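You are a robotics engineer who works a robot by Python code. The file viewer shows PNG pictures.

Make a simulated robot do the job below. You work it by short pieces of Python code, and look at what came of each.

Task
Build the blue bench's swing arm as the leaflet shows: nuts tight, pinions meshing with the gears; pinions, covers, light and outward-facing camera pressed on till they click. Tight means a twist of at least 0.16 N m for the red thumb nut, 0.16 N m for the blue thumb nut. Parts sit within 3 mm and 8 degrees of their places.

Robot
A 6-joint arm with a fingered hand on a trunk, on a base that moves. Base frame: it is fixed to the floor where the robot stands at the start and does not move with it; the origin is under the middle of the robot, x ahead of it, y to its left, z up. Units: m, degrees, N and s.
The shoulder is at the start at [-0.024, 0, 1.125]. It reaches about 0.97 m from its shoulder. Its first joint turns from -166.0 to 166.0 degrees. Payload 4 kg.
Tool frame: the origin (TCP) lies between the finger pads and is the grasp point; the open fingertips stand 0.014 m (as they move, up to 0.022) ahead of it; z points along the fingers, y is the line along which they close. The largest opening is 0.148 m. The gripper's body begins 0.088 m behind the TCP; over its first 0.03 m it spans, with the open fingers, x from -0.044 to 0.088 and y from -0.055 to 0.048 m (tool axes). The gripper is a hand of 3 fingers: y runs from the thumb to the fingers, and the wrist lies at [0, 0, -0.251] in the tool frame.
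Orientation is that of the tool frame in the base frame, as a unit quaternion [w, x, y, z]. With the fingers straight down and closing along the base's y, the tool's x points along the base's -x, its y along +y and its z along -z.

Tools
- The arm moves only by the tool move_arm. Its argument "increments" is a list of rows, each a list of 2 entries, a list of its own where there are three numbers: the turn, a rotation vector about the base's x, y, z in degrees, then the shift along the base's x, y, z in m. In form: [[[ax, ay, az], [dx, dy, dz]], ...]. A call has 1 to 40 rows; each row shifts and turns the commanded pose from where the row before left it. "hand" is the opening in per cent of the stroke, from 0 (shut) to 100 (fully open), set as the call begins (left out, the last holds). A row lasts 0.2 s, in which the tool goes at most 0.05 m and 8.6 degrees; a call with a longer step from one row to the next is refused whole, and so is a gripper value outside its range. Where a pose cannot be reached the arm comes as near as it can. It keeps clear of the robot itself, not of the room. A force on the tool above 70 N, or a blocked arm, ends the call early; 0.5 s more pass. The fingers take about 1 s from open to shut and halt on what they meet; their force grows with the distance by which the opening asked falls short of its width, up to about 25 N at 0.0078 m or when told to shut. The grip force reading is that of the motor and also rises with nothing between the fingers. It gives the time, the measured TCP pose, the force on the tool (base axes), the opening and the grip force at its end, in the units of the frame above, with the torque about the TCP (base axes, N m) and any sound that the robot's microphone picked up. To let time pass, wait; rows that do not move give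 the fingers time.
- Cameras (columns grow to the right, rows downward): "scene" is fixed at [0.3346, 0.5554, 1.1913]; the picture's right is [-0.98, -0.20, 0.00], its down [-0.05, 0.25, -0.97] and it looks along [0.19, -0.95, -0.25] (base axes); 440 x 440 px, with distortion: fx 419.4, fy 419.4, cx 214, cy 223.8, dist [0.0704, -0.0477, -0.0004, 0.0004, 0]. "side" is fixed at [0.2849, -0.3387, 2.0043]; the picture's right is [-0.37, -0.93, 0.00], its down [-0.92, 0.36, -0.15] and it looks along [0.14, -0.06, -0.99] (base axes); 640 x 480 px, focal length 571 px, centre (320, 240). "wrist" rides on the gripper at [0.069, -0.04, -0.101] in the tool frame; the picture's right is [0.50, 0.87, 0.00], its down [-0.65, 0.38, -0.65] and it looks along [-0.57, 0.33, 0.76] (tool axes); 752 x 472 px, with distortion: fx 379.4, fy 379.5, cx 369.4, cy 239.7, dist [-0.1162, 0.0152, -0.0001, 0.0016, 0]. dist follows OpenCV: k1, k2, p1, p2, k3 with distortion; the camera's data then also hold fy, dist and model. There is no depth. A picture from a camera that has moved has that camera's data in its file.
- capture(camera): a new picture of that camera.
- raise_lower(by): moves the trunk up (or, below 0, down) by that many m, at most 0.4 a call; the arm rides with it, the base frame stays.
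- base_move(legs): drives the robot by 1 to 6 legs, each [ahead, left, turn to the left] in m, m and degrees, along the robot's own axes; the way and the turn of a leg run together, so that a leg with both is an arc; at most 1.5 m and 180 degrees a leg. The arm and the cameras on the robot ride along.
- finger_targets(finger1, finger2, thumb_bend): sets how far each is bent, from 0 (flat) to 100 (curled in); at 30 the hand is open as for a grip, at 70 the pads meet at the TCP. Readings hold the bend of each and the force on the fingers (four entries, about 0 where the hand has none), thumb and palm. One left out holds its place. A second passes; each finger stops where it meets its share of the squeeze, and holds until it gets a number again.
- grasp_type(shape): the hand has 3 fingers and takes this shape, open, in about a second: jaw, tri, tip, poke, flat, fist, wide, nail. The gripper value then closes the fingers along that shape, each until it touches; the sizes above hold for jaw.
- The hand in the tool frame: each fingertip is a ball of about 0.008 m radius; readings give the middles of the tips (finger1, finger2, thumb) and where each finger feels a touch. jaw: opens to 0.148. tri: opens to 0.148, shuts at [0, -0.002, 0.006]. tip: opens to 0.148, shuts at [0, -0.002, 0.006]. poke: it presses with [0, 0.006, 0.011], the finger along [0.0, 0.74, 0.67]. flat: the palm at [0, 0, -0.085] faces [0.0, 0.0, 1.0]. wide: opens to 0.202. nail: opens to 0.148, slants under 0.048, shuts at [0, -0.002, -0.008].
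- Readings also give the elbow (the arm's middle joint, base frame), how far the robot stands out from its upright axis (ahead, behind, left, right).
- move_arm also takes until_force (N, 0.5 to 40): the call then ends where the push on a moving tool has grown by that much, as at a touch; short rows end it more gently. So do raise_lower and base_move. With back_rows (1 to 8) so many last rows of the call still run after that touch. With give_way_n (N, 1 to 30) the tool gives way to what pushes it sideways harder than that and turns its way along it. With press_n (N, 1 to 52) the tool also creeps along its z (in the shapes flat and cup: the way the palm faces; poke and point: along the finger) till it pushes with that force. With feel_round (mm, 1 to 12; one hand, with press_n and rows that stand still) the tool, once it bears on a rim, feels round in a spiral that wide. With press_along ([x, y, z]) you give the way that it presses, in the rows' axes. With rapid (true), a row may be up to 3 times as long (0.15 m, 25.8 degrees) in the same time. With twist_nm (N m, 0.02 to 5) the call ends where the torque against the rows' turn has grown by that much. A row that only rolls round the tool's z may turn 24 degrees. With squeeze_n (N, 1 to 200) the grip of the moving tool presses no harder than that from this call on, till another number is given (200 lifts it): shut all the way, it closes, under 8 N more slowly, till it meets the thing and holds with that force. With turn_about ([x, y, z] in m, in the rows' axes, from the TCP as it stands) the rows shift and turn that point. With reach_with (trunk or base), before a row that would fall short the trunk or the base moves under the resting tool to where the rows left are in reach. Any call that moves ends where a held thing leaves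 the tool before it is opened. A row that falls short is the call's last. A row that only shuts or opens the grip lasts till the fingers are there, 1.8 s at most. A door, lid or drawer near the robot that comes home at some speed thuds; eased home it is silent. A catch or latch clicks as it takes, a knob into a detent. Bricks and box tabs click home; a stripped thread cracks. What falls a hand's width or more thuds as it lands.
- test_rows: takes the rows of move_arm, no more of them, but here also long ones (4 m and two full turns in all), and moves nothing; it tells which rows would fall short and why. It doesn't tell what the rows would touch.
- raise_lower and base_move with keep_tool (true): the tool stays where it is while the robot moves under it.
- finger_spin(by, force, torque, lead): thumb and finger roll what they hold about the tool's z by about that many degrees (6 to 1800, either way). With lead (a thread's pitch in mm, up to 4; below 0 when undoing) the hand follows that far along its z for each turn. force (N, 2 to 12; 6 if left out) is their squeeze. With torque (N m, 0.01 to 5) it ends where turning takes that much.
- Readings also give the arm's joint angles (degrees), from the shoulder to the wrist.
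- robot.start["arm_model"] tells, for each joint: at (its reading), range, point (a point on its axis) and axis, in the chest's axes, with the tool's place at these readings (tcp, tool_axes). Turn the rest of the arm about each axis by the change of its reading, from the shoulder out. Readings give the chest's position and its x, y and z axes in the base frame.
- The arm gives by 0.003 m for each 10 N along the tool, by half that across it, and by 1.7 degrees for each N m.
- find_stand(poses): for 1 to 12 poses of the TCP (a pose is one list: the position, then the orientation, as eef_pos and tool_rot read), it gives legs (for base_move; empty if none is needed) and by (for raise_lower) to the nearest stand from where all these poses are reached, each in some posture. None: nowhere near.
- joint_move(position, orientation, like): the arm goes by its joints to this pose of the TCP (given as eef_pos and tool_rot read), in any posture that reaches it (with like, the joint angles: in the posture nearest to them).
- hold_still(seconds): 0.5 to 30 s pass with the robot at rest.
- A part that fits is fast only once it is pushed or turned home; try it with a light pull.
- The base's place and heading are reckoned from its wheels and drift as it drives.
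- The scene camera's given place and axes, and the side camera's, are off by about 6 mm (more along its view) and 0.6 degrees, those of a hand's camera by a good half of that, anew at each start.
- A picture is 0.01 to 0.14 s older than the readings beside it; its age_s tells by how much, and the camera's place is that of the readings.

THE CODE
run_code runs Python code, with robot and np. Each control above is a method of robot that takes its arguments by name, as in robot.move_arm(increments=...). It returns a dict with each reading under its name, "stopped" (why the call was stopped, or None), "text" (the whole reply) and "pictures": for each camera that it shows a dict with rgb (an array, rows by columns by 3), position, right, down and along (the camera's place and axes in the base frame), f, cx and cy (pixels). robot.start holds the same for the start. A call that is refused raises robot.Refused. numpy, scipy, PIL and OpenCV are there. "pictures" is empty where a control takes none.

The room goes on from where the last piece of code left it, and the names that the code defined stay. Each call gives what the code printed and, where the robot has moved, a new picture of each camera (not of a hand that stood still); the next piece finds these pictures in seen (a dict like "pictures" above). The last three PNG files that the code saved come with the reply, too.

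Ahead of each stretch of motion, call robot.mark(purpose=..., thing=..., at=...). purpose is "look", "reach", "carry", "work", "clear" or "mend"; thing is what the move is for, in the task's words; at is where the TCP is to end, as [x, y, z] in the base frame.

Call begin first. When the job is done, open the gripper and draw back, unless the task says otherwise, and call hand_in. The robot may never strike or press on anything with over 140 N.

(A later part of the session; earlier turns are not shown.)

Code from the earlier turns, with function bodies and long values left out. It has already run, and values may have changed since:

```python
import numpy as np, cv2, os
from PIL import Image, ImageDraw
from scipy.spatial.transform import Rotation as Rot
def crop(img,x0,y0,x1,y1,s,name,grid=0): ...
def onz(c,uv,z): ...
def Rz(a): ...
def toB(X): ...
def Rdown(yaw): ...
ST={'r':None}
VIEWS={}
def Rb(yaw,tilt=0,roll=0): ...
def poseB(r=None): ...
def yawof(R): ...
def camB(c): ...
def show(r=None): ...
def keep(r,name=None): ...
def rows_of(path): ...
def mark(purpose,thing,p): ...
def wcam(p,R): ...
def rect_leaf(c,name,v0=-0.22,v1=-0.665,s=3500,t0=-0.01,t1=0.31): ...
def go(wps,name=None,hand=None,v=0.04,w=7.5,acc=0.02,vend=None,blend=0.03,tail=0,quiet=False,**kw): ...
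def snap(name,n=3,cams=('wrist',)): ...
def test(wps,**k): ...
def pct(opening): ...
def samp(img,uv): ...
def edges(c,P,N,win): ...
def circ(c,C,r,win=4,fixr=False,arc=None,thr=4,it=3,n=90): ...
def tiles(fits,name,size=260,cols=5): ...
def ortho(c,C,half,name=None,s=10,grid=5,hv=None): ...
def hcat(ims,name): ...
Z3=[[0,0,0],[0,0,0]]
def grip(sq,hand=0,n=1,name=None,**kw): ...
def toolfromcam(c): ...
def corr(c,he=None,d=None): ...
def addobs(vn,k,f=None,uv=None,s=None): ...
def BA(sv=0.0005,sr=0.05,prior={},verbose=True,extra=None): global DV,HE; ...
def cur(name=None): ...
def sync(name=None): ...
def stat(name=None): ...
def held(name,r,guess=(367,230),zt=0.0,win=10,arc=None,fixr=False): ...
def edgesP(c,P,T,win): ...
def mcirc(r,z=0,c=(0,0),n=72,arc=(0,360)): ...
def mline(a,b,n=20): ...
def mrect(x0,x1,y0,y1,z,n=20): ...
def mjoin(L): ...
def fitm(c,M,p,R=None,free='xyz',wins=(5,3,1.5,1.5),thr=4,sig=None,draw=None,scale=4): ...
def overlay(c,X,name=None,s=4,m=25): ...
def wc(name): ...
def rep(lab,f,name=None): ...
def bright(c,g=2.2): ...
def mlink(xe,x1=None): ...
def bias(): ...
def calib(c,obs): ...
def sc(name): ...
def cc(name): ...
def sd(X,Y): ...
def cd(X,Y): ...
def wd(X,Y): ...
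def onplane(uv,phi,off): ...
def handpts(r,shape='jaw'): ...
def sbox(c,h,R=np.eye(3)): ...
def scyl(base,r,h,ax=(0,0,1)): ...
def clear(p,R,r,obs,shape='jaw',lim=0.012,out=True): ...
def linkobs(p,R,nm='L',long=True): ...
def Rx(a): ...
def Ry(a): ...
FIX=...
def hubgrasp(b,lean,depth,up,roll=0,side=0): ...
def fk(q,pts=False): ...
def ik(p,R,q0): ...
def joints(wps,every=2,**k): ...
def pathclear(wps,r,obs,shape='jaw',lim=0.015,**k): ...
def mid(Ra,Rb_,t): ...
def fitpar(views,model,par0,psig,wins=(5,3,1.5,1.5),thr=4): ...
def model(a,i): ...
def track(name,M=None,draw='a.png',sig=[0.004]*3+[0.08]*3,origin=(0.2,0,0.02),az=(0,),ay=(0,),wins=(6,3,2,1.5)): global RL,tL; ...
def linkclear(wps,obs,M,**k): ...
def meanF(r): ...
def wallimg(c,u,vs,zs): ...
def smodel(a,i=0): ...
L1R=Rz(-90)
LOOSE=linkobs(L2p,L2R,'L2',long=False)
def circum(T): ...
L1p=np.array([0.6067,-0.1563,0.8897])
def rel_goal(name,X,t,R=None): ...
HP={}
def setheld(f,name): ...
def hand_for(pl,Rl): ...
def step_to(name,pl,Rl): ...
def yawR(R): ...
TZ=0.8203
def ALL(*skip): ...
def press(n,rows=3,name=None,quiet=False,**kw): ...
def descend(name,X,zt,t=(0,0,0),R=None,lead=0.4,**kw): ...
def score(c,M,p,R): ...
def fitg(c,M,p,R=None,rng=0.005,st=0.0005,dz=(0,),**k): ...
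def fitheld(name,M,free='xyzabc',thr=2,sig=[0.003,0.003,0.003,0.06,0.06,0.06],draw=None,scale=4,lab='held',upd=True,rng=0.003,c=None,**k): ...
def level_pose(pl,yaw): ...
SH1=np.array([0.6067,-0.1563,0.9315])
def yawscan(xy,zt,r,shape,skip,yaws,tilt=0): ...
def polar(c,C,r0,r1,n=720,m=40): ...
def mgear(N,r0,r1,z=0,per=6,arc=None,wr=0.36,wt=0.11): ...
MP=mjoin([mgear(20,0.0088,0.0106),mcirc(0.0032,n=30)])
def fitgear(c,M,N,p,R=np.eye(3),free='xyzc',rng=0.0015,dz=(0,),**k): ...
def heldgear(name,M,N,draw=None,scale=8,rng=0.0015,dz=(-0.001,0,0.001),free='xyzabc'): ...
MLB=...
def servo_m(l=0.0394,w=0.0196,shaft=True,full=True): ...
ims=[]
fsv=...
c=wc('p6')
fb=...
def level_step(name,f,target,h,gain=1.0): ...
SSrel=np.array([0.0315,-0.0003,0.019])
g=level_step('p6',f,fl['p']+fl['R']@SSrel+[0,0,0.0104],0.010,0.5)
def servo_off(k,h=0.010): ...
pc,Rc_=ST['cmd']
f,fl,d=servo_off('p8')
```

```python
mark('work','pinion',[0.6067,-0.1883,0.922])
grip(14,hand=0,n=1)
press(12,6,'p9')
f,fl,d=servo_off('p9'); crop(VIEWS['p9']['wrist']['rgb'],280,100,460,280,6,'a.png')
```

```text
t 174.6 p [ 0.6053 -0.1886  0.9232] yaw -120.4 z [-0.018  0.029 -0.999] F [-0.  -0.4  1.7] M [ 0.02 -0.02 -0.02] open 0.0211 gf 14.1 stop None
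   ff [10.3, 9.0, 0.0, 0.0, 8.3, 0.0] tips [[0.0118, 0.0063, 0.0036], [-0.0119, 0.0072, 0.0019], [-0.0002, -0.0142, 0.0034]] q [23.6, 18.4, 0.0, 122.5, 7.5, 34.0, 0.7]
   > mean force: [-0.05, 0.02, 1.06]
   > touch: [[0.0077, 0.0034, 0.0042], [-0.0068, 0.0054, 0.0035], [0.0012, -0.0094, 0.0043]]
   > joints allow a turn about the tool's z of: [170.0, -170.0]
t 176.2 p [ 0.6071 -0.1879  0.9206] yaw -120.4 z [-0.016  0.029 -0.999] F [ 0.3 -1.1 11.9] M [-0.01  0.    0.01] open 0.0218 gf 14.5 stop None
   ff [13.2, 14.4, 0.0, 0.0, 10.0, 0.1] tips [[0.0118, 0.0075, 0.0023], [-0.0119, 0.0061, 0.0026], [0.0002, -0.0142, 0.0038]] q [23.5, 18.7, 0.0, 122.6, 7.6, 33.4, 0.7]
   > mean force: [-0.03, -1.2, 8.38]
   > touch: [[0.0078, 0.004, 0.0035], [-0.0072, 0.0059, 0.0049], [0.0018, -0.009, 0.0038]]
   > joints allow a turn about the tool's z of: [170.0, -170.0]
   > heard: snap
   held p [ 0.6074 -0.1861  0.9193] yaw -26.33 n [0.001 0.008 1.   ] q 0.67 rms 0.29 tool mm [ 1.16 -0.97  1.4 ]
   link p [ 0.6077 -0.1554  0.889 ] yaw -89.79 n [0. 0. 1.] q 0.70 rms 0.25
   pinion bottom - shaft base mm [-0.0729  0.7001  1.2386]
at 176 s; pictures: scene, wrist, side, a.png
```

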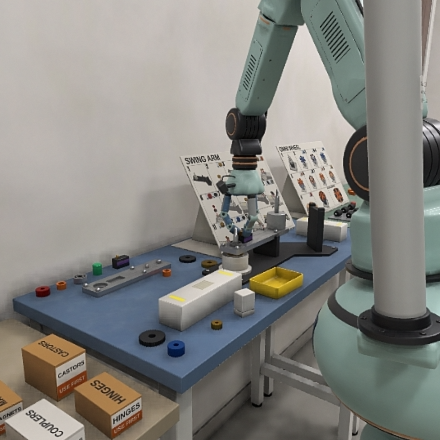

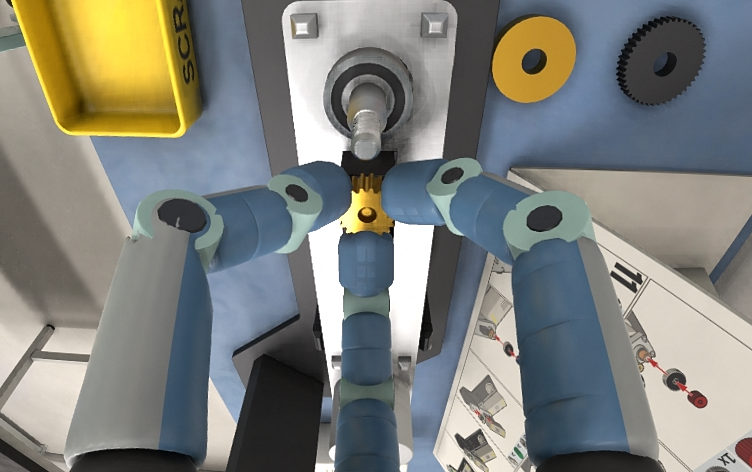

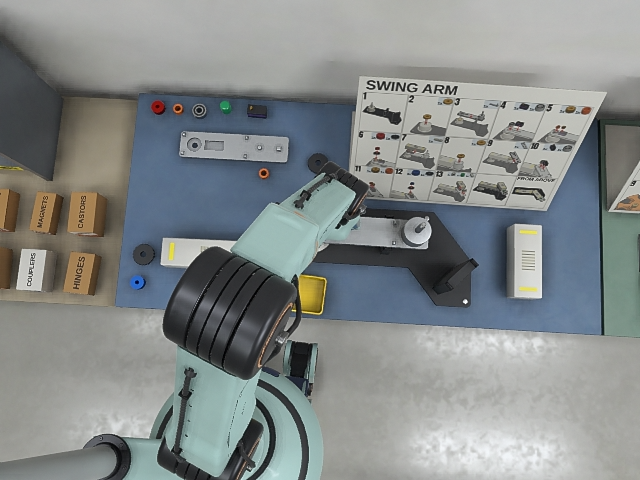

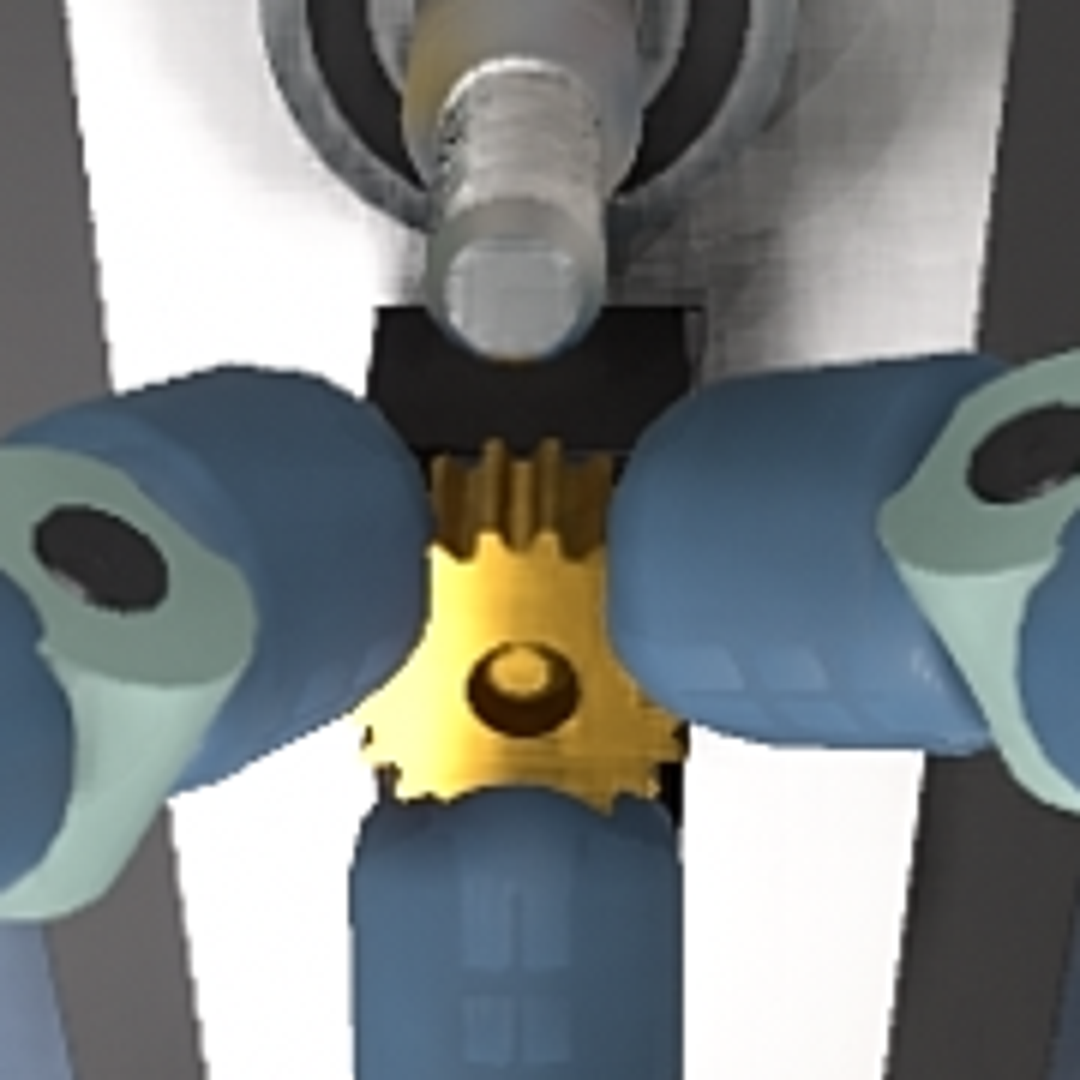

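```python
mark('clear','pinion',[0.6067,-0.1883,0.955])
pc,Rc_=ST['cmd']
go([(pc+[0,0,0.003],None)],'p10',hand=pct(0.030),v=0.001,acc=0.001,tail=2,squeeze_n=8)
c=wc('p10'); fl=fitg(c,MLB,L1p,L1R,rng=0.003,dz=(-0.001,0,0.001),free='xyzc',thr=3); rep('link',fl)
f=fitgear(c,MP,20,fl['p']+fl['R']@SSrel+[0,0,0.010],Rz(-26),dz=(-0.001,0,0.001),draw='a.png',scale=8); rep('pin',f); print(fl['R'].T@(f['p']-fl['p'])*1000)
FIX['pinA']=scyl([0.6067,-0.1880,0.9087],0.0106,0.0105); LOOSE.pop('pin1')
yawscan((0.7265,-0.0425),0.835,0.021,'jaw',['sp2'],range(-110,-69,10))
yawscan((0.6067,-0.1563),0.9125,0.021,'jaw',['brgA'],range(-70,-49,10))
```

```text
t 178.0 p [ 0.6065 -0.188   0.9212] yaw -120.4 z [-0.017  0.028 -0.999] F [1.1 1.6 3.8] M [-0.06 -0.05  0.01] open 0.0287 gf 0.1 stop None
   ff [0.1, 4.2, 0.0, 0.1, 0.0, 0.0] tips [[0.0157, 0.0091, 0.0044], [-0.0135, 0.0077, 0.0025], [-0.0005, -0.0182, 0.0033]] q [23.5, 18.6, 0.0, 122.7, 7.5, 33.5, 0.8]
   > mean force: [0.28, 0.43, 4.84]
   > touch: [-, [-0.0086, 0.0097, 0.0099], -]
   > joints allow a turn about the tool's z of: [170.0, -170.0]
   read-cmd mm [-1.2 -0.4 -2.4]
   link p [ 0.607  -0.157   0.8903] yaw -89.75 n [0. 0. 1.] q 0.73 rms 0.30
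   pin p [ 0.6069 -0.1874  0.9209] yaw -26.13 n [0. 0. 1.] q 0.83 rms 0.26
[30.4197 -0.2833 30.6545]
   -110 L2plate:f1dist -4.4 gearB:f2mid 48.0 plate:f2dist 61.4
   -100 L2plate:f1dist -1.9 gearB:f2mid 48.1 plate:thdist 60.0
   -90 L2plate:f1dist 1.6 gearB:f2mid 50.0 plate:thdist 55.6
   -80 L2plate:f2dist -1.7 plate:thmid 51.2 gearB:f2mid 53.3
   -70 L2plate:f2dist -4.2 plate:thmid 47.3 gearB:f2mid 57.9
   -70 servo1:f2tip 2.0 pinA:f2dist 5.1 sh1:f1tip 6.3
   -60 servo1:f2tip 5.9 sh1:f1tip 6.3 L1plate:f1tip 8.6
   -50 servo1:thtip 2.0 pinA:thdist 4.6 sh1:f1tip 6.4
at 178 s; pictures: scene, wrist, side, a.png
```

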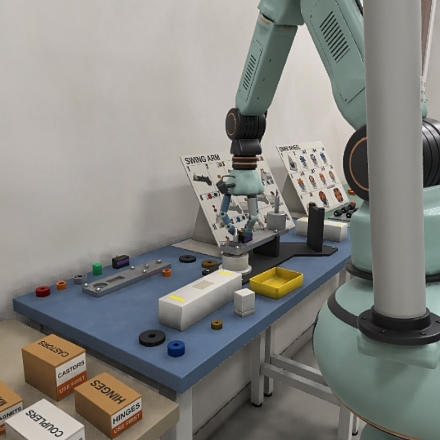

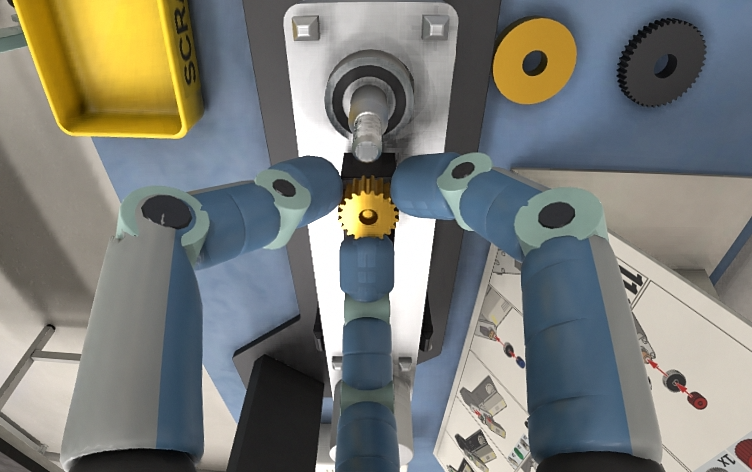

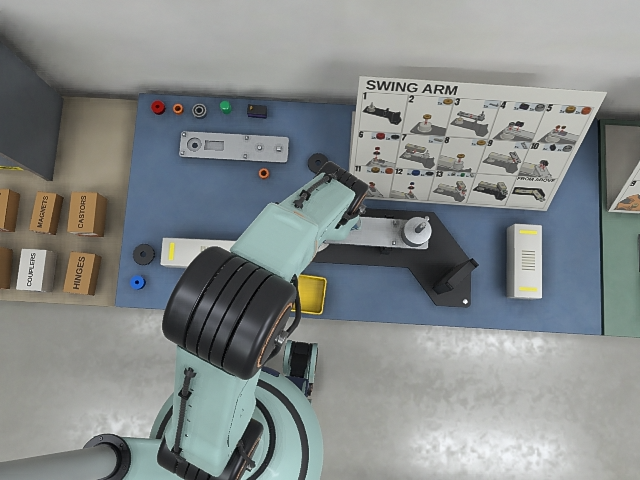

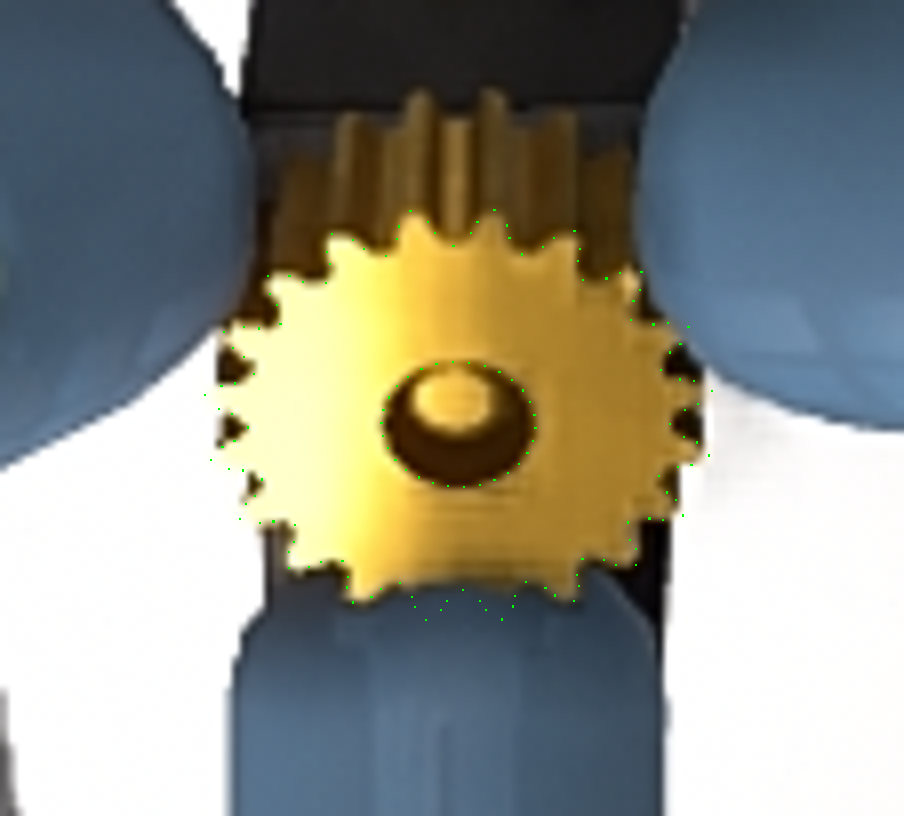

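```python
pc,Rc_=ST['cmd']
hov=np.array([0.7265,-0.0425,0.868])
wps=[(pc+[0,0,0.04],None),(np.array([0.70,-0.075,0.95]),Rb(-96)),(hov+[0,0,0.025],Rb(-90)),(hov,Rb(-90))]
pathclear(wps,0.022,ALL('pinA','servo1','servo1s'),lim=0.02)
go([(pc+[0,0,0.006],None)],v=0.003,acc=0.003,hand=pct(0.027))
mark('reach','spacer',[0.7265,-0.0425,0.835])
go(wps,'s2',v=0.04,acc=0.015,blend=0.02)
c=wc('s2'); stat('s2'); Image.fromarray(c['rgb']).resize((1504,944),Image.BICUBIC).save('a.png')
```

```text
path sh1 thtip 13.6 [ 0.608 -0.188  0.924]
   path brgA thtip 15.8 [ 0.608 -0.188  0.924]
   path L1plate f2tip 19.0 [ 0.608 -0.188  0.924]
t 178.9 p [ 0.6068 -0.1858  0.9273] yaw -120.4 z [-0.017  0.028 -0.999] F [0.1 1.4 2.7] M [-0.06 -0.02  0.02] open 0.0254 gf 0.1 stop None
   ff [0.0, 2.8, 0.0, 0.0, 0.1, 0.0] tips [[0.0184, 0.0109, 0.0069], [-0.0199, 0.0123, 0.0075], [0.0001, -0.0209, 0.0064]] q [23.5, 18.0, 0.0, 122.5, 7.3, 34.4, 1.0]
   > touch: [-, [-0.0185, 0.0151, 0.0163], -]
   > joints allow a turn about the tool's z of: [170.0, -170.0]
   read-cmd mm [-0.9  1.9 -2.3]
t 181.3 p [ 0.7261 -0.0431  0.8634] yaw -90.1 z [ 0.002 -0.001 -1.   ] F [-0.5 -0.   0.7] M [0.02 0.03 0.01] open 0.0257 gf 0.0 stop None
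   ff [0.0, 0.1, 0.0, 0.0, 0.1, 0.1] tips [[0.0184, 0.0109, 0.0069], [-0.0178, 0.0107, 0.0058], [0.0001, -0.0209, 0.0064]] q [0.9, 33.2, 0.0, 106.4, 0.1, 32.6, -0.7]
   > joints allow a turn about the tool's z of: [170.0, -170.0]
   read-cmd mm [-0.4 -0.6 -4.6]
   cam-pose [ 0.7255 -0.0431  0.8623] yaw -90.27 z [ 0.0019 -0.0008 -1.    ]
at 181 s; pictures: scene, wrist, side, a.png
```

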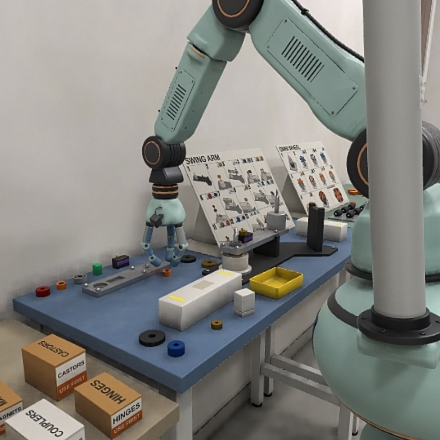

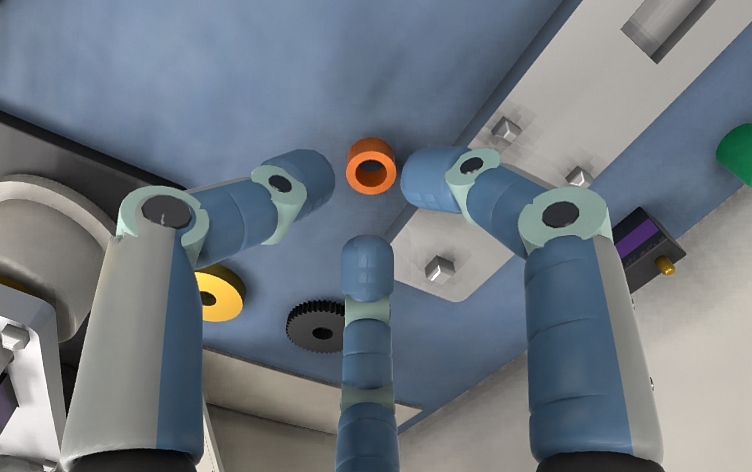

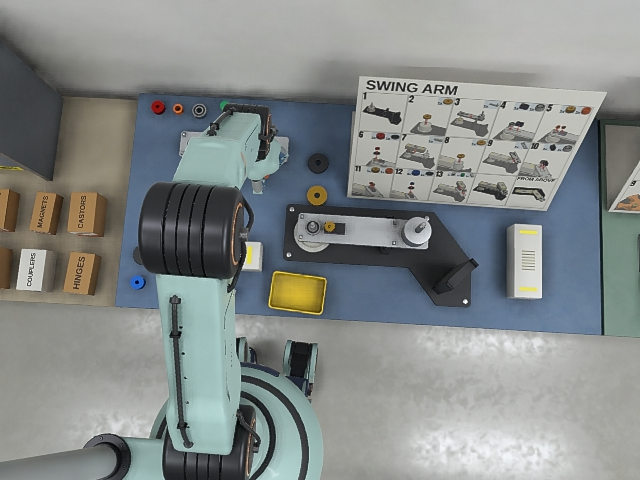

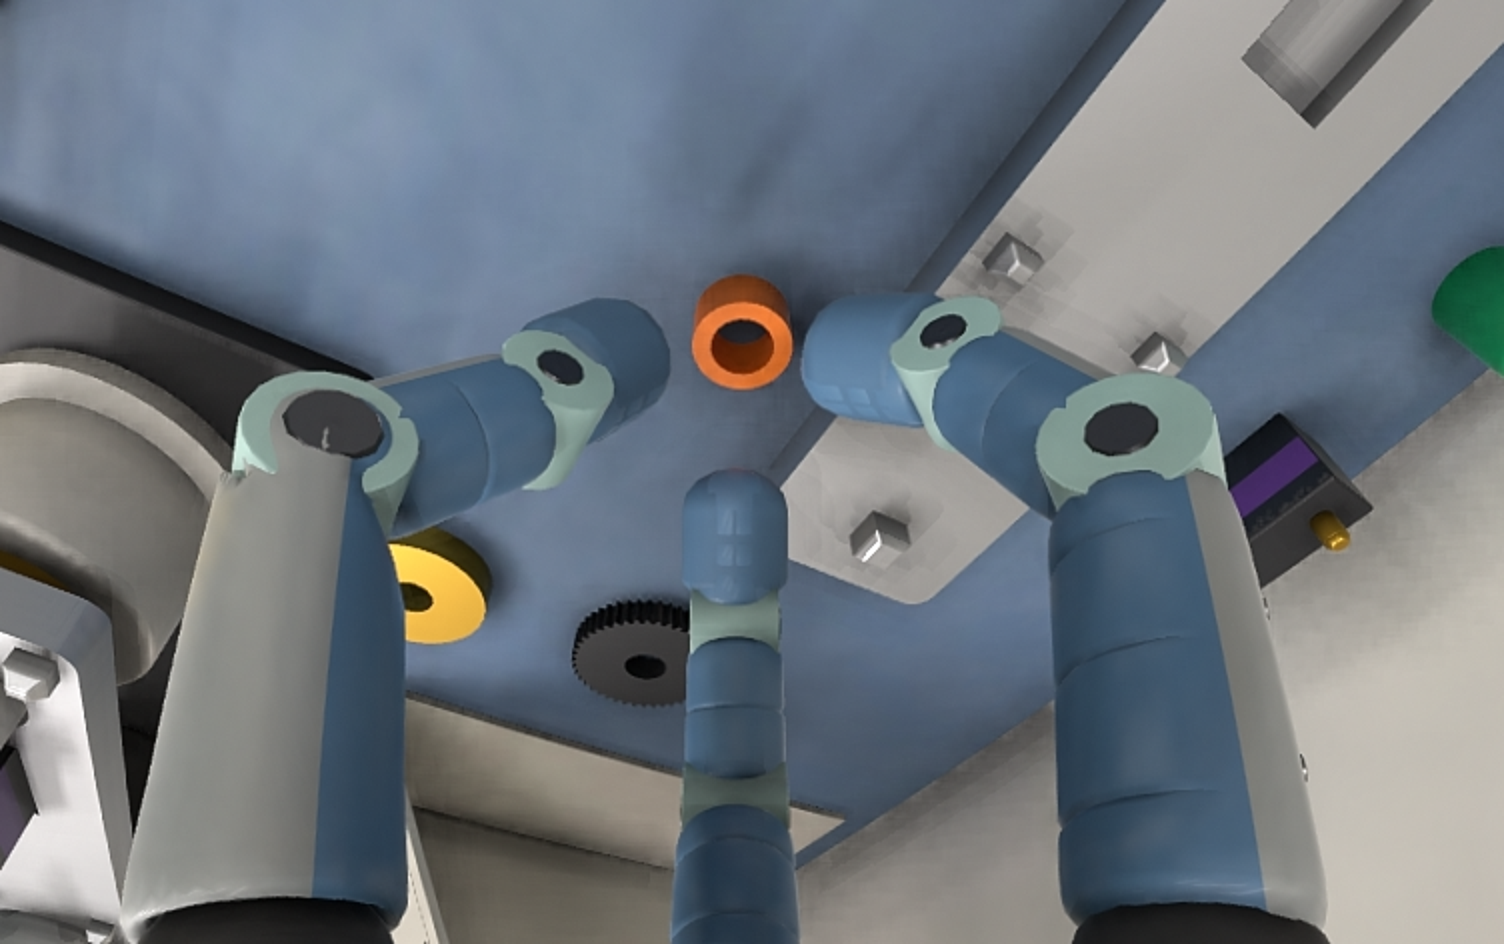

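```python
def press(n,rows=3,name=None,quiet=False,**kw):
    R=ST['cmd'][1]
    r=robot.move_arm(increments=[Z3]*rows,press_n=n,**kw); keep(r)
    if not quiet: show(r)
    if name: snap(name)
    Fz=toB(r.get('mean force',r['wrist_force']))[2] if r['stopped'] else max(toB(r['wrist_force'])[2],0)
    ST['cmd']=((cur(name)[0]+poseB()[0])/2+R[:,2]*0.0003*(0 if r['stopped'] else Fz),R); return r
ST['cmd']=((cur('s2')[0]+poseB()[0])/2,ST['cmd'][1])
c=wc('s2')
C0=onz(c,(371.5,173),TZ+0.012)
fo=circ(c,C0,0.010,win=2.5); fi=circ(c,C0,0.0062,win=2.5); print(fo['C'],fo['r'],fi['C'],fi['r'])
MSP=mjoin([mcirc(0.010,n=48),mcirc(0.00625,n=40)])
f=fitg(c,MSP,C0,free='xyz',rng=0.001,draw='a.png',scale=8); rep('sp',f,'s2')
for h in(0.010,0.011,0.012,0.013):
    fb=circ(c,f['p']-[0,0,h],0.010,win=3,arc=(130,230),fixr=True); print(h,(fb['C']-f['p'])*1000,fb['q'])
ML2=mjoin([mline((0.02,0.028,0),(0.194,0.028,0),50),mline((0.02,-0.028,0),(0.194,-0.028,0),50),mline((0.2,-0.021,0),(0.2,0.021,0),14),mrect(0.0218,0.0630,-0.0105,0.0105,0,12)])
f2=fitg(c,ML2,[0.7792,0.1124,0.8323],Rz(-89.7),rng=0.004,free='xyzc',thr=3,draw='b.png',scale=2); rep('L2',f2)
LOOSE.update(linkobs(f2['p'],f2['R'],'L2',False))
yawscan(f['p']-[0.001,0,0],0.835,0.021,'jaw',['sp2'],(-93,-90,-87))
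```

```text
[ 0.7265 -0.0422  0.8323] 0.0098807092385381 [ 0.7265 -0.0422  0.8323] 0.0062248447179026134
   sp p [ 0.7269 -0.0429  0.831 ] yaw 0.00 n [0. 0. 1.] q 1.00 rms 0.13 tool mm [ 0.24  1.35 31.34]
0.01 [ -0.4505   0.7485 -10.    ] 1.0
0.011 [ -0.2114   0.3441 -11.    ] 1.0
0.012 [  0.0278  -0.0601 -12.    ] 1.0
0.013 [  0.2677  -0.4639 -13.    ] 1.0
   L2 p [0.7802 0.1098 0.8309] yaw -89.72 n [0. 0. 1.] q 0.61 rms 0.19
   -93 L2plate:f1dist 2.2 gearB:f2mid 49.0 plate:thdist 56.2
   -90 L2plate:f1dist 3.4 gearB:f2mid 49.7 plate:thdist 55.0
   -87 L2plate:f2dist 2.4 gearB:f2mid 50.5 plate:thdist 53.8
at 181 s; pictures: a.png, b.png
```

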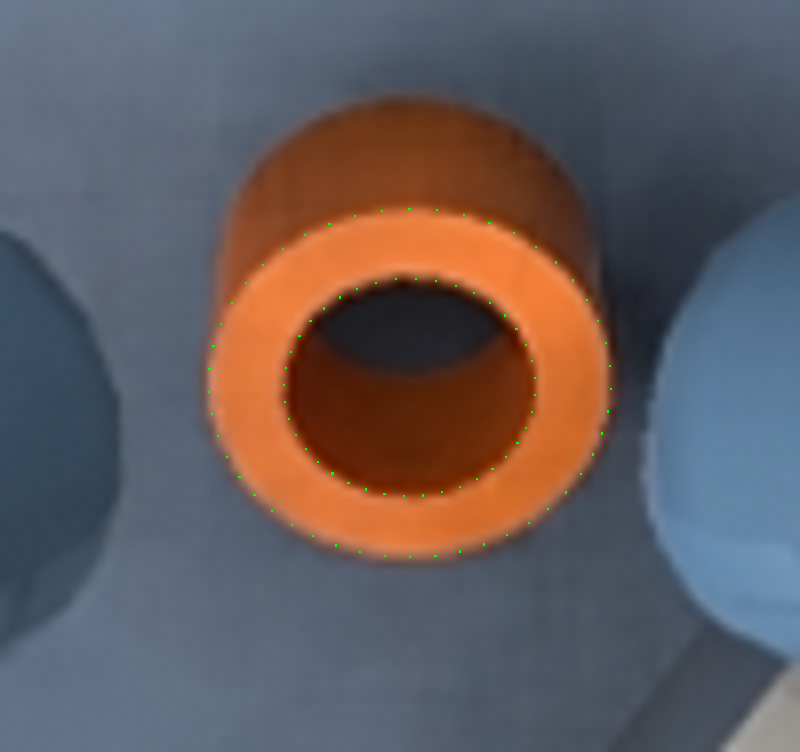

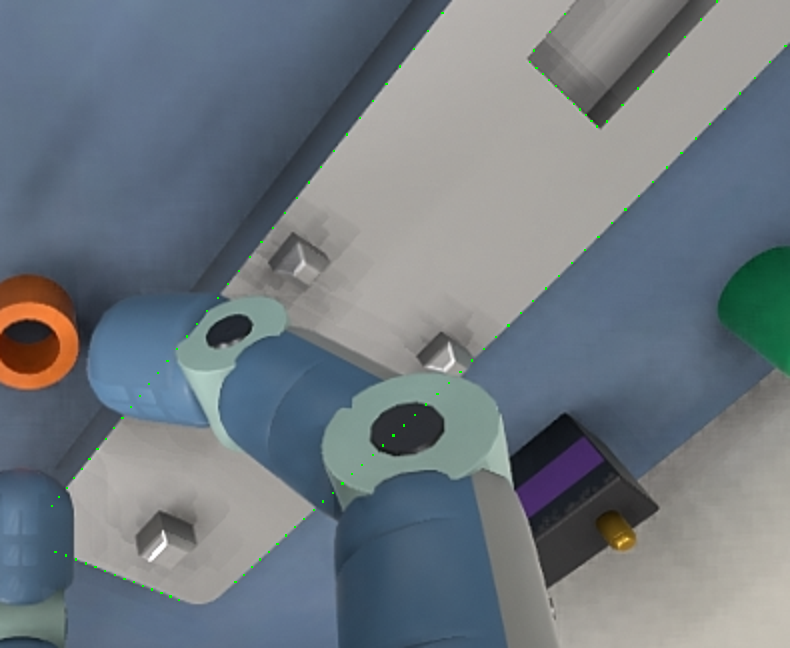

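```python
fsp=f
wps=descend('s2',fsp['p'],fsp['p'][2]-0.012+0.0148,t=(0,0.0003,0.006))
r=go(wps,'s3',v=0.006,acc=0.005,vend=0.001,blend=0.008,until_force=3)
f=fitg(wc('s3'),MSP,fsp['p'],free='xyz',rng=0.003,dz=(-0.002,0,0.002)); rep('sp',f,'s3'); setheld(f,'s3')
if HP['t'][2]<0.0045:
    grip(7,hand=0,n=1,name='s4')
    mark('carry','spacer',[0.6067,-0.1563,0.9125])
    go([(ST['cmd'][0]+[-0.002,0,0.024],None)],'s5',v=0.008,acc=0.008)
    MSPb=lambda name:mjoin([MSP,mcirc(0.010,-0.012,n=16,arc=(np.array([-35,35])+np.degrees(np.arctan2(*((cur(name)[1]@HP['R']).T@(wc(name)['position']-cur(name)[0]))[[1,0]]))))])
    f=fitheld('s5',MSPb('s5'),draw='a.png',scale=8)
```

```text
t 183.1 p [ 0.7268 -0.0428  0.8357] yaw -90.1 z [ 0.002 -0.001 -1.   ] F [ 0.2 -0.5 -0.2] M [ 0.03  0.   -0.02] open 0.0257 gf 0.0 stop None
   ff [0.0, 0.1, 0.1, 0.0, 0.0, 0.0] tips [[0.0184, 0.0109, 0.0069], [-0.0178, 0.0107, 0.0058], [0.0001, -0.0209, 0.0064]] q [0.8, 36.5, 0.0, 106.1, 0.1, 29.6, -0.6]
   > joints allow a turn about the tool's z of: [170.0, -170.0]
   read-cmd mm [-0.1  0.1  1.4]
   sp p [ 0.7271 -0.0428  0.831 ] yaw 0.00 n [0. 0. 1.] q 1.00 rms 0.14 tool mm [-0.59  1.36  4.53]
at 183 s; pictures: scene, wrist, side
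```

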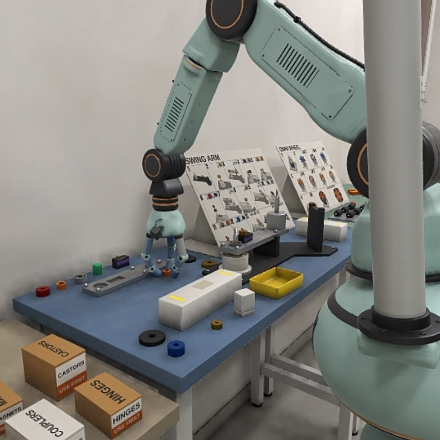

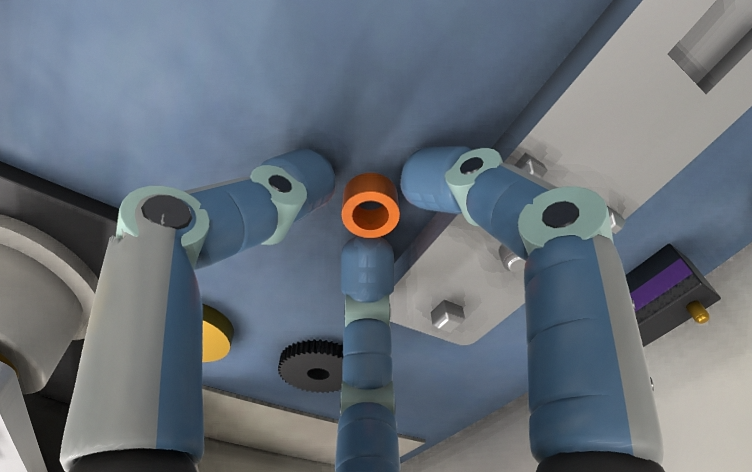

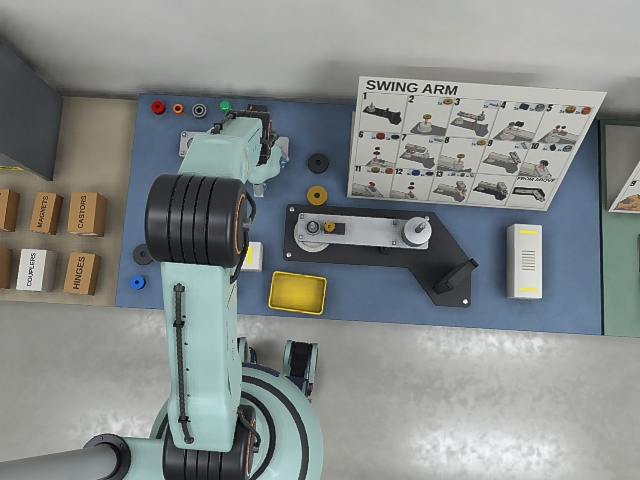

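```python
pc,Rc_=ST['cmd']
go([(pc+[0.0008,0.0,-0.0018],None)],v=0.003,acc=0.004,vend=0.003,quiet=True)
grip(7,hand=0,n=1,name='s4')
def botarc(name,r,h,half=35,n=16):
    a=np.degrees(np.arctan2(*((cur(name)[1]@HP['R']).T@(wc(name)['position']-cur(name)[0]))[[1,0]]))
    return mcirc(r,-h,n=n,arc=(a-half,a+half))
f=fitheld('s4',mjoin([MSP,botarc('s4',0.010,0.012)]))
mark('carry','spacer',[0.6067,-0.1563,0.9125])
go([(ST['cmd'][0]+[-0.002,0,0.024],None)],'s5',v=0.008,acc=0.008)
f=fitheld('s5',mjoin([MSP,botarc('s5',0.010,0.012)]),draw='a.png',scale=8)
```

```text
t 184.5 p [ 0.728  -0.0426  0.8358] yaw -90.1 z [ 0.003 -0.002 -1.   ] F [0.4 0.8 4.7] M [-0.01 -0.08  0.  ] open 0.0106 gf 6.7 stop None
   ff [4.7, 3.0, 0.1, 0.0, 2.1, 0.0] tips [[0.0147, 0.0085, 0.007], [-0.0143, 0.0085, 0.0071], [-0.0005, -0.016, 0.0074]] q [0.8, 36.6, 0.0, 105.8, 0.1, 29.7, -0.6]
   > mean force: [0.06, 0.05, 3.76]
   > touch: [[0.0121, 0.0062, 0.0125], [-0.0107, 0.0054, 0.0111], [-0.0012, -0.0092, 0.0071]]
   > joints allow a turn about the tool's z of: [170.0, -170.0]
   held p [ 0.7289 -0.0435  0.8313] yaw -0.12 n [-0.001  0.007  1.   ] q 0.86 rms 0.16 tool mm [-0.12  0.87  4.87]
t 185.8 p [ 0.7249 -0.0416  0.8586] yaw -90.1 z [ 0.002 -0.001 -1.   ] F [ 0.5 -0.9 -0.5] M [ 0.02 -0.    0.01] open 0.0145 gf 7.0 stop None
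   ff [6.0, 6.7, 0.0, 0.0, 5.9, 0.0] tips [[0.0138, 0.0085, 0.0058], [-0.0133, 0.0072, 0.006], [-0.0002, -0.0154, 0.0065]] q [0.8, 33.6, 0.0, 106.6, 0.1, 31.9, -0.6]
   > touch: [[0.0081, 0.0061, 0.0066], [-0.0073, 0.0053, 0.0064], [0.0001, -0.0088, 0.0059]]
   > joints allow a turn about the tool's z of: [170.0, -170.0]
   read-cmd mm [-0.8  1.3  2.1]
   held p [ 0.7258 -0.0417  0.8552] yaw 0.03 n [-0.01  -0.011  1.   ] q 0.88 rms 0.17 tool mm [-0.06  0.87  3.47]
at 186 s; pictures: scene, wrist, side, a.png
```

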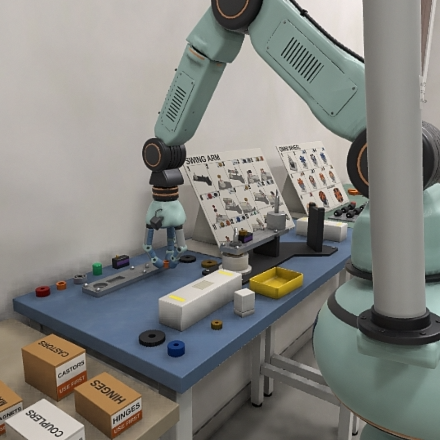

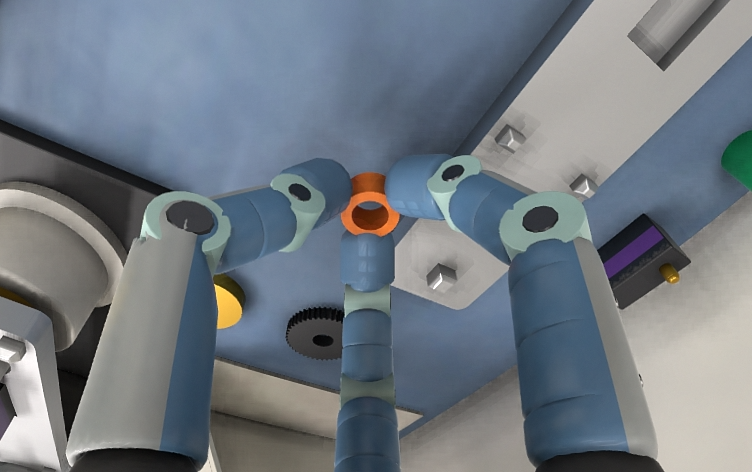

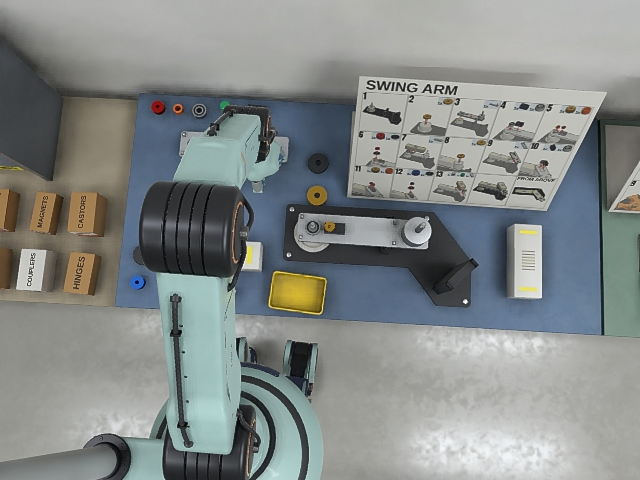

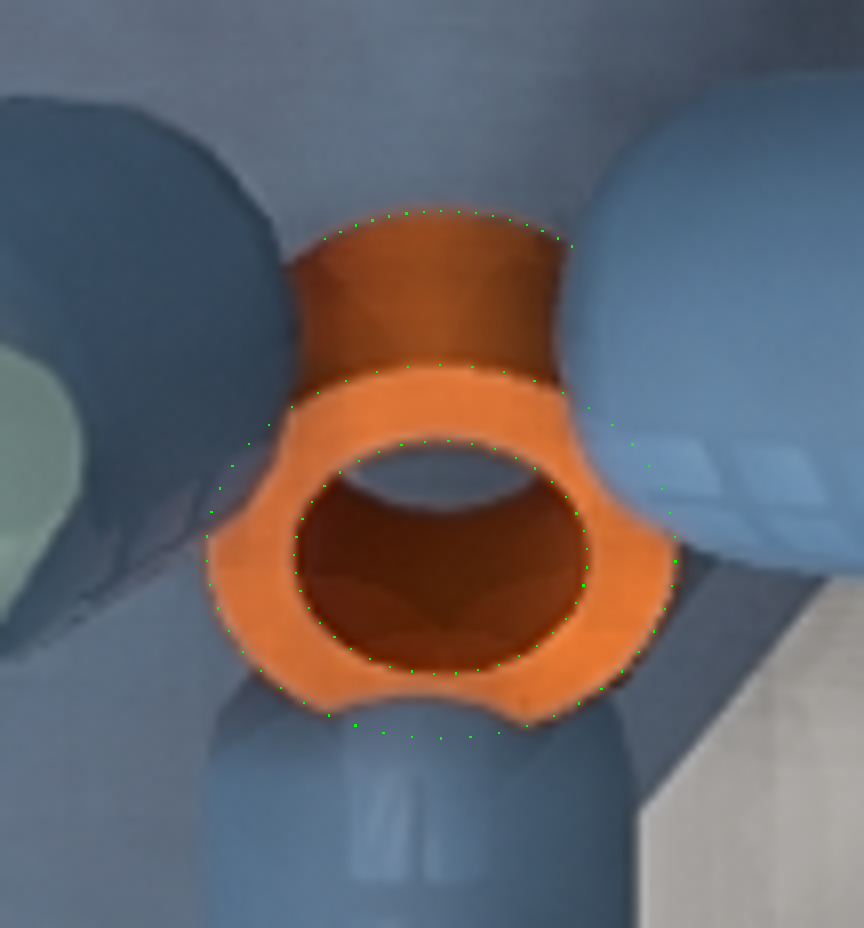

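```python
ST['cmd']=((cur('s5')[0]+poseB()[0])/2,ST['cmd'][1])
pg,Rg=level_pose(SH1+[0.0005,0.0003,0.022],-60); print(pg,Rg[:,2])
pc,Rc_=ST['cmd']
wps=[(pc+[-0.01,-0.005,0.06],None),(np.array([0.64,-0.125,0.98]),mid(Rc_,Rg,0.85)),(pg+[0,0,0.016],Rg),(pg,Rg)]
pathclear(wps,0.016,ALL('sp2'),lim=0.02)
go(wps,'s6',v=0.035,acc=0.015,blend=0.03)
def shaft_off(k,f,h,Lp=None,LR=None,draw='a.png'):
    fl=fitg(wc(k),MLB,L1p if Lp is None else Lp,L1R if LR is None else LR,rng=0.003,dz=(-0.001,0,0.001),free='xyzc',thr=3,draw=draw,scale=3); rep('link',fl)
    d=f['p']-h*f['R'][:,2]-fl['p']; print('   bottom - link origin mm',d*1000); return fl,d
f=fitheld('s6',mjoin([MSP,botarc('s6',0.010,0.012)])); fl,d=shaft_off('s6',f,0.012)
```

```text
[ 0.6064 -0.1563  0.957 ] [ 0.001  -0.0123 -0.9999]
   path sh1 f1tip 13.0 [ 0.606 -0.156  0.957]
t 188.1 p [ 0.6054 -0.1569  0.9543] yaw -60.1 z [ 0.002 -0.007 -1.   ] F [0.3 0.1 0.3] M [-0.03 -0.    0.03] open 0.0145 gf 6.9 stop None
   ff [5.8, 6.7, 0.1, 0.0, 5.8, 0.1] tips [[0.0138, 0.0085, 0.0058], [-0.0133, 0.0072, 0.006], [-0.0002, -0.0154, 0.0065]] q [18.5, 12.2, 0.0, 125.2, 3.4, 35.2, -51.0]
   > touch: [[0.0081, 0.0059, 0.0055], [-0.0075, 0.0051, 0.0059], [-0.0002, -0.0094, 0.0062]]
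   > joints allow a turn about the tool's z of: [220.0, -120.0]
   read-cmd mm [-1.  -0.6 -2.7]
   held p [ 0.6078 -0.1567  0.9513] yaw 30.07 n [ 0.    -0.001  1.   ] q 0.89 rms 0.24 tool mm [-0.19  0.97  3.56]
   link p [ 0.6077 -0.1561  0.8893] yaw -89.86 n [0. 0. 1.] q 0.69 rms 0.25
   bottom - link origin mm [ 0.0626 -0.6165 49.9865]
at 188 s; pictures: scene, wrist, side, a.png
```

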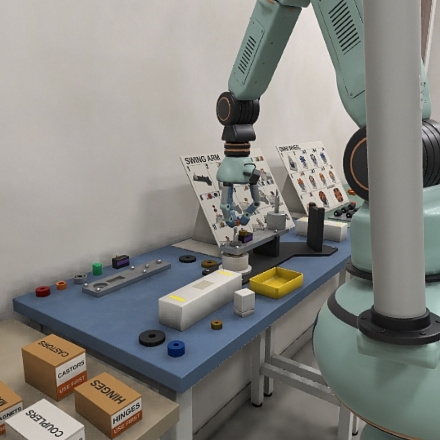

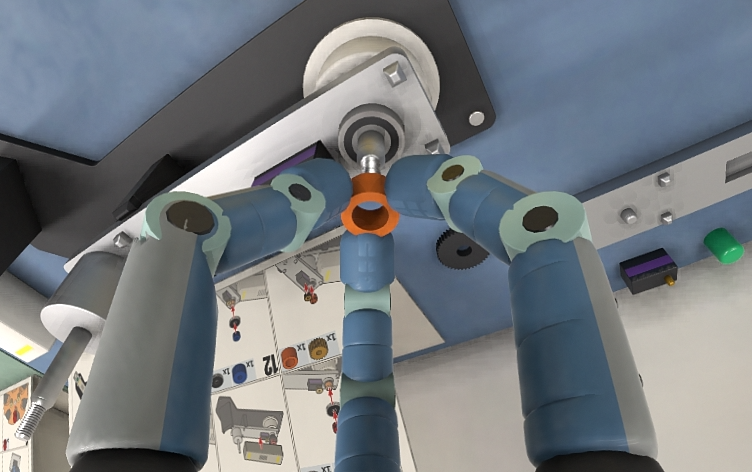

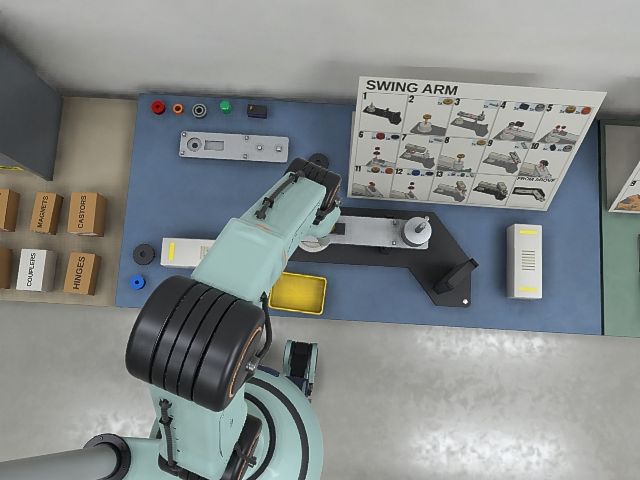

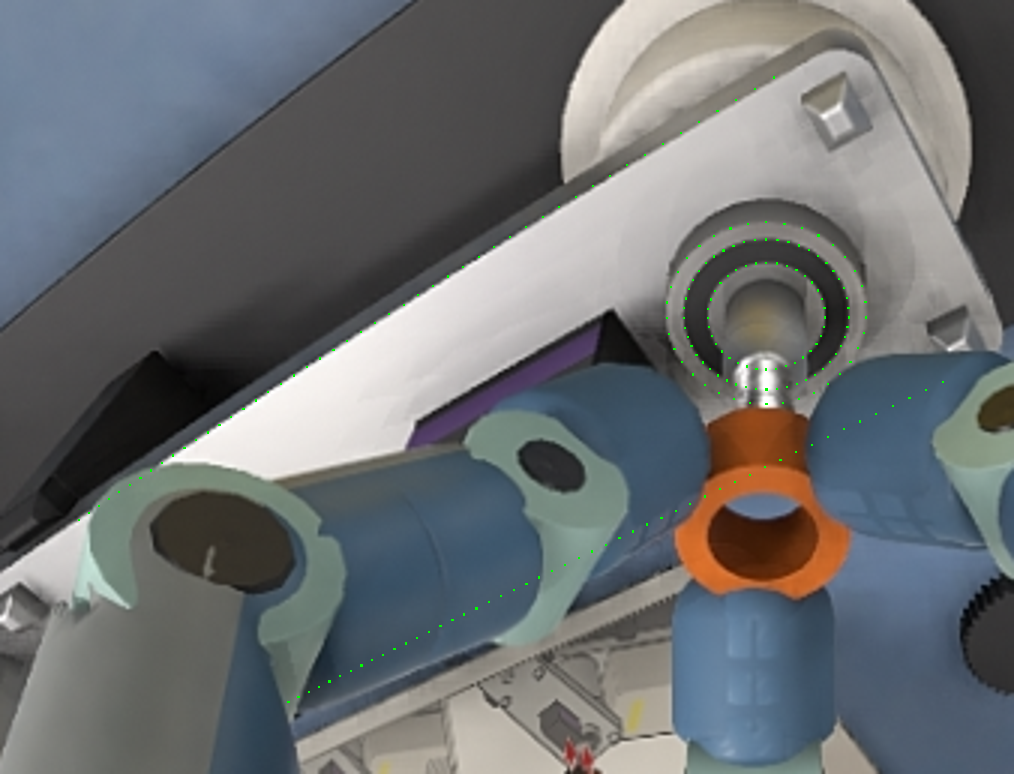

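```python
pc,Rc_=ST['cmd']
go([(pc+[-d[0],-d[1],-0.006],None),(pc+[-d[0],-d[1],-0.0415],None)],'s7',v=0.005,acc=0.005,vend=0.0015,blend=0.004,until_force=3.5,tail=2)
f=fitheld('s7',mjoin([MSP,botarc('s7',0.010,0.012)])); fl,d=shaft_off('s7',f,0.012)
```

```text
t 190.7 p [ 0.6054 -0.1561  0.9149] yaw -60.1 z [ 0.002 -0.007 -1.   ] F [ 0.4  0.3 -0.1] M [ 0.04 -0.01  0.01] open 0.0147 gf 7.7 stop None
   ff [6.5, 7.1, 0.0, 0.0, 6.0, 0.0] tips [[0.0145, 0.0076, 0.0057], [-0.0128, 0.0078, 0.0057], [-0.0002, -0.0154, 0.0065]] q [18.1, 17.4, 0.0, 126.5, 4.0, 28.6, -51.2]
   > mean force: [0.17, -0.2, -0.43]
   > touch: [[0.0072, 0.0065, 0.0062], [-0.008, 0.0045, 0.0067], [0.0001, -0.0087, 0.0059]]
   > joints allow a turn about the tool's z of: [220.0, -120.0]
   read-cmd mm [-0.9 -0.4 -0.6]
   held p [ 0.6074 -0.1553  0.9109] yaw 30.04 n [-0.011 -0.004  1.   ] q 0.77 rms 0.25 tool mm [-0.11  0.86  3.39]
   link p [ 0.6078 -0.1587  0.8899] yaw -90.08 n [0. 0. 1.] q 0.46 rms 0.28
   bottom - link origin mm [-0.3204  3.4024  9.0264]
at 191 s; pictures: scene, wrist, side, a.png
```

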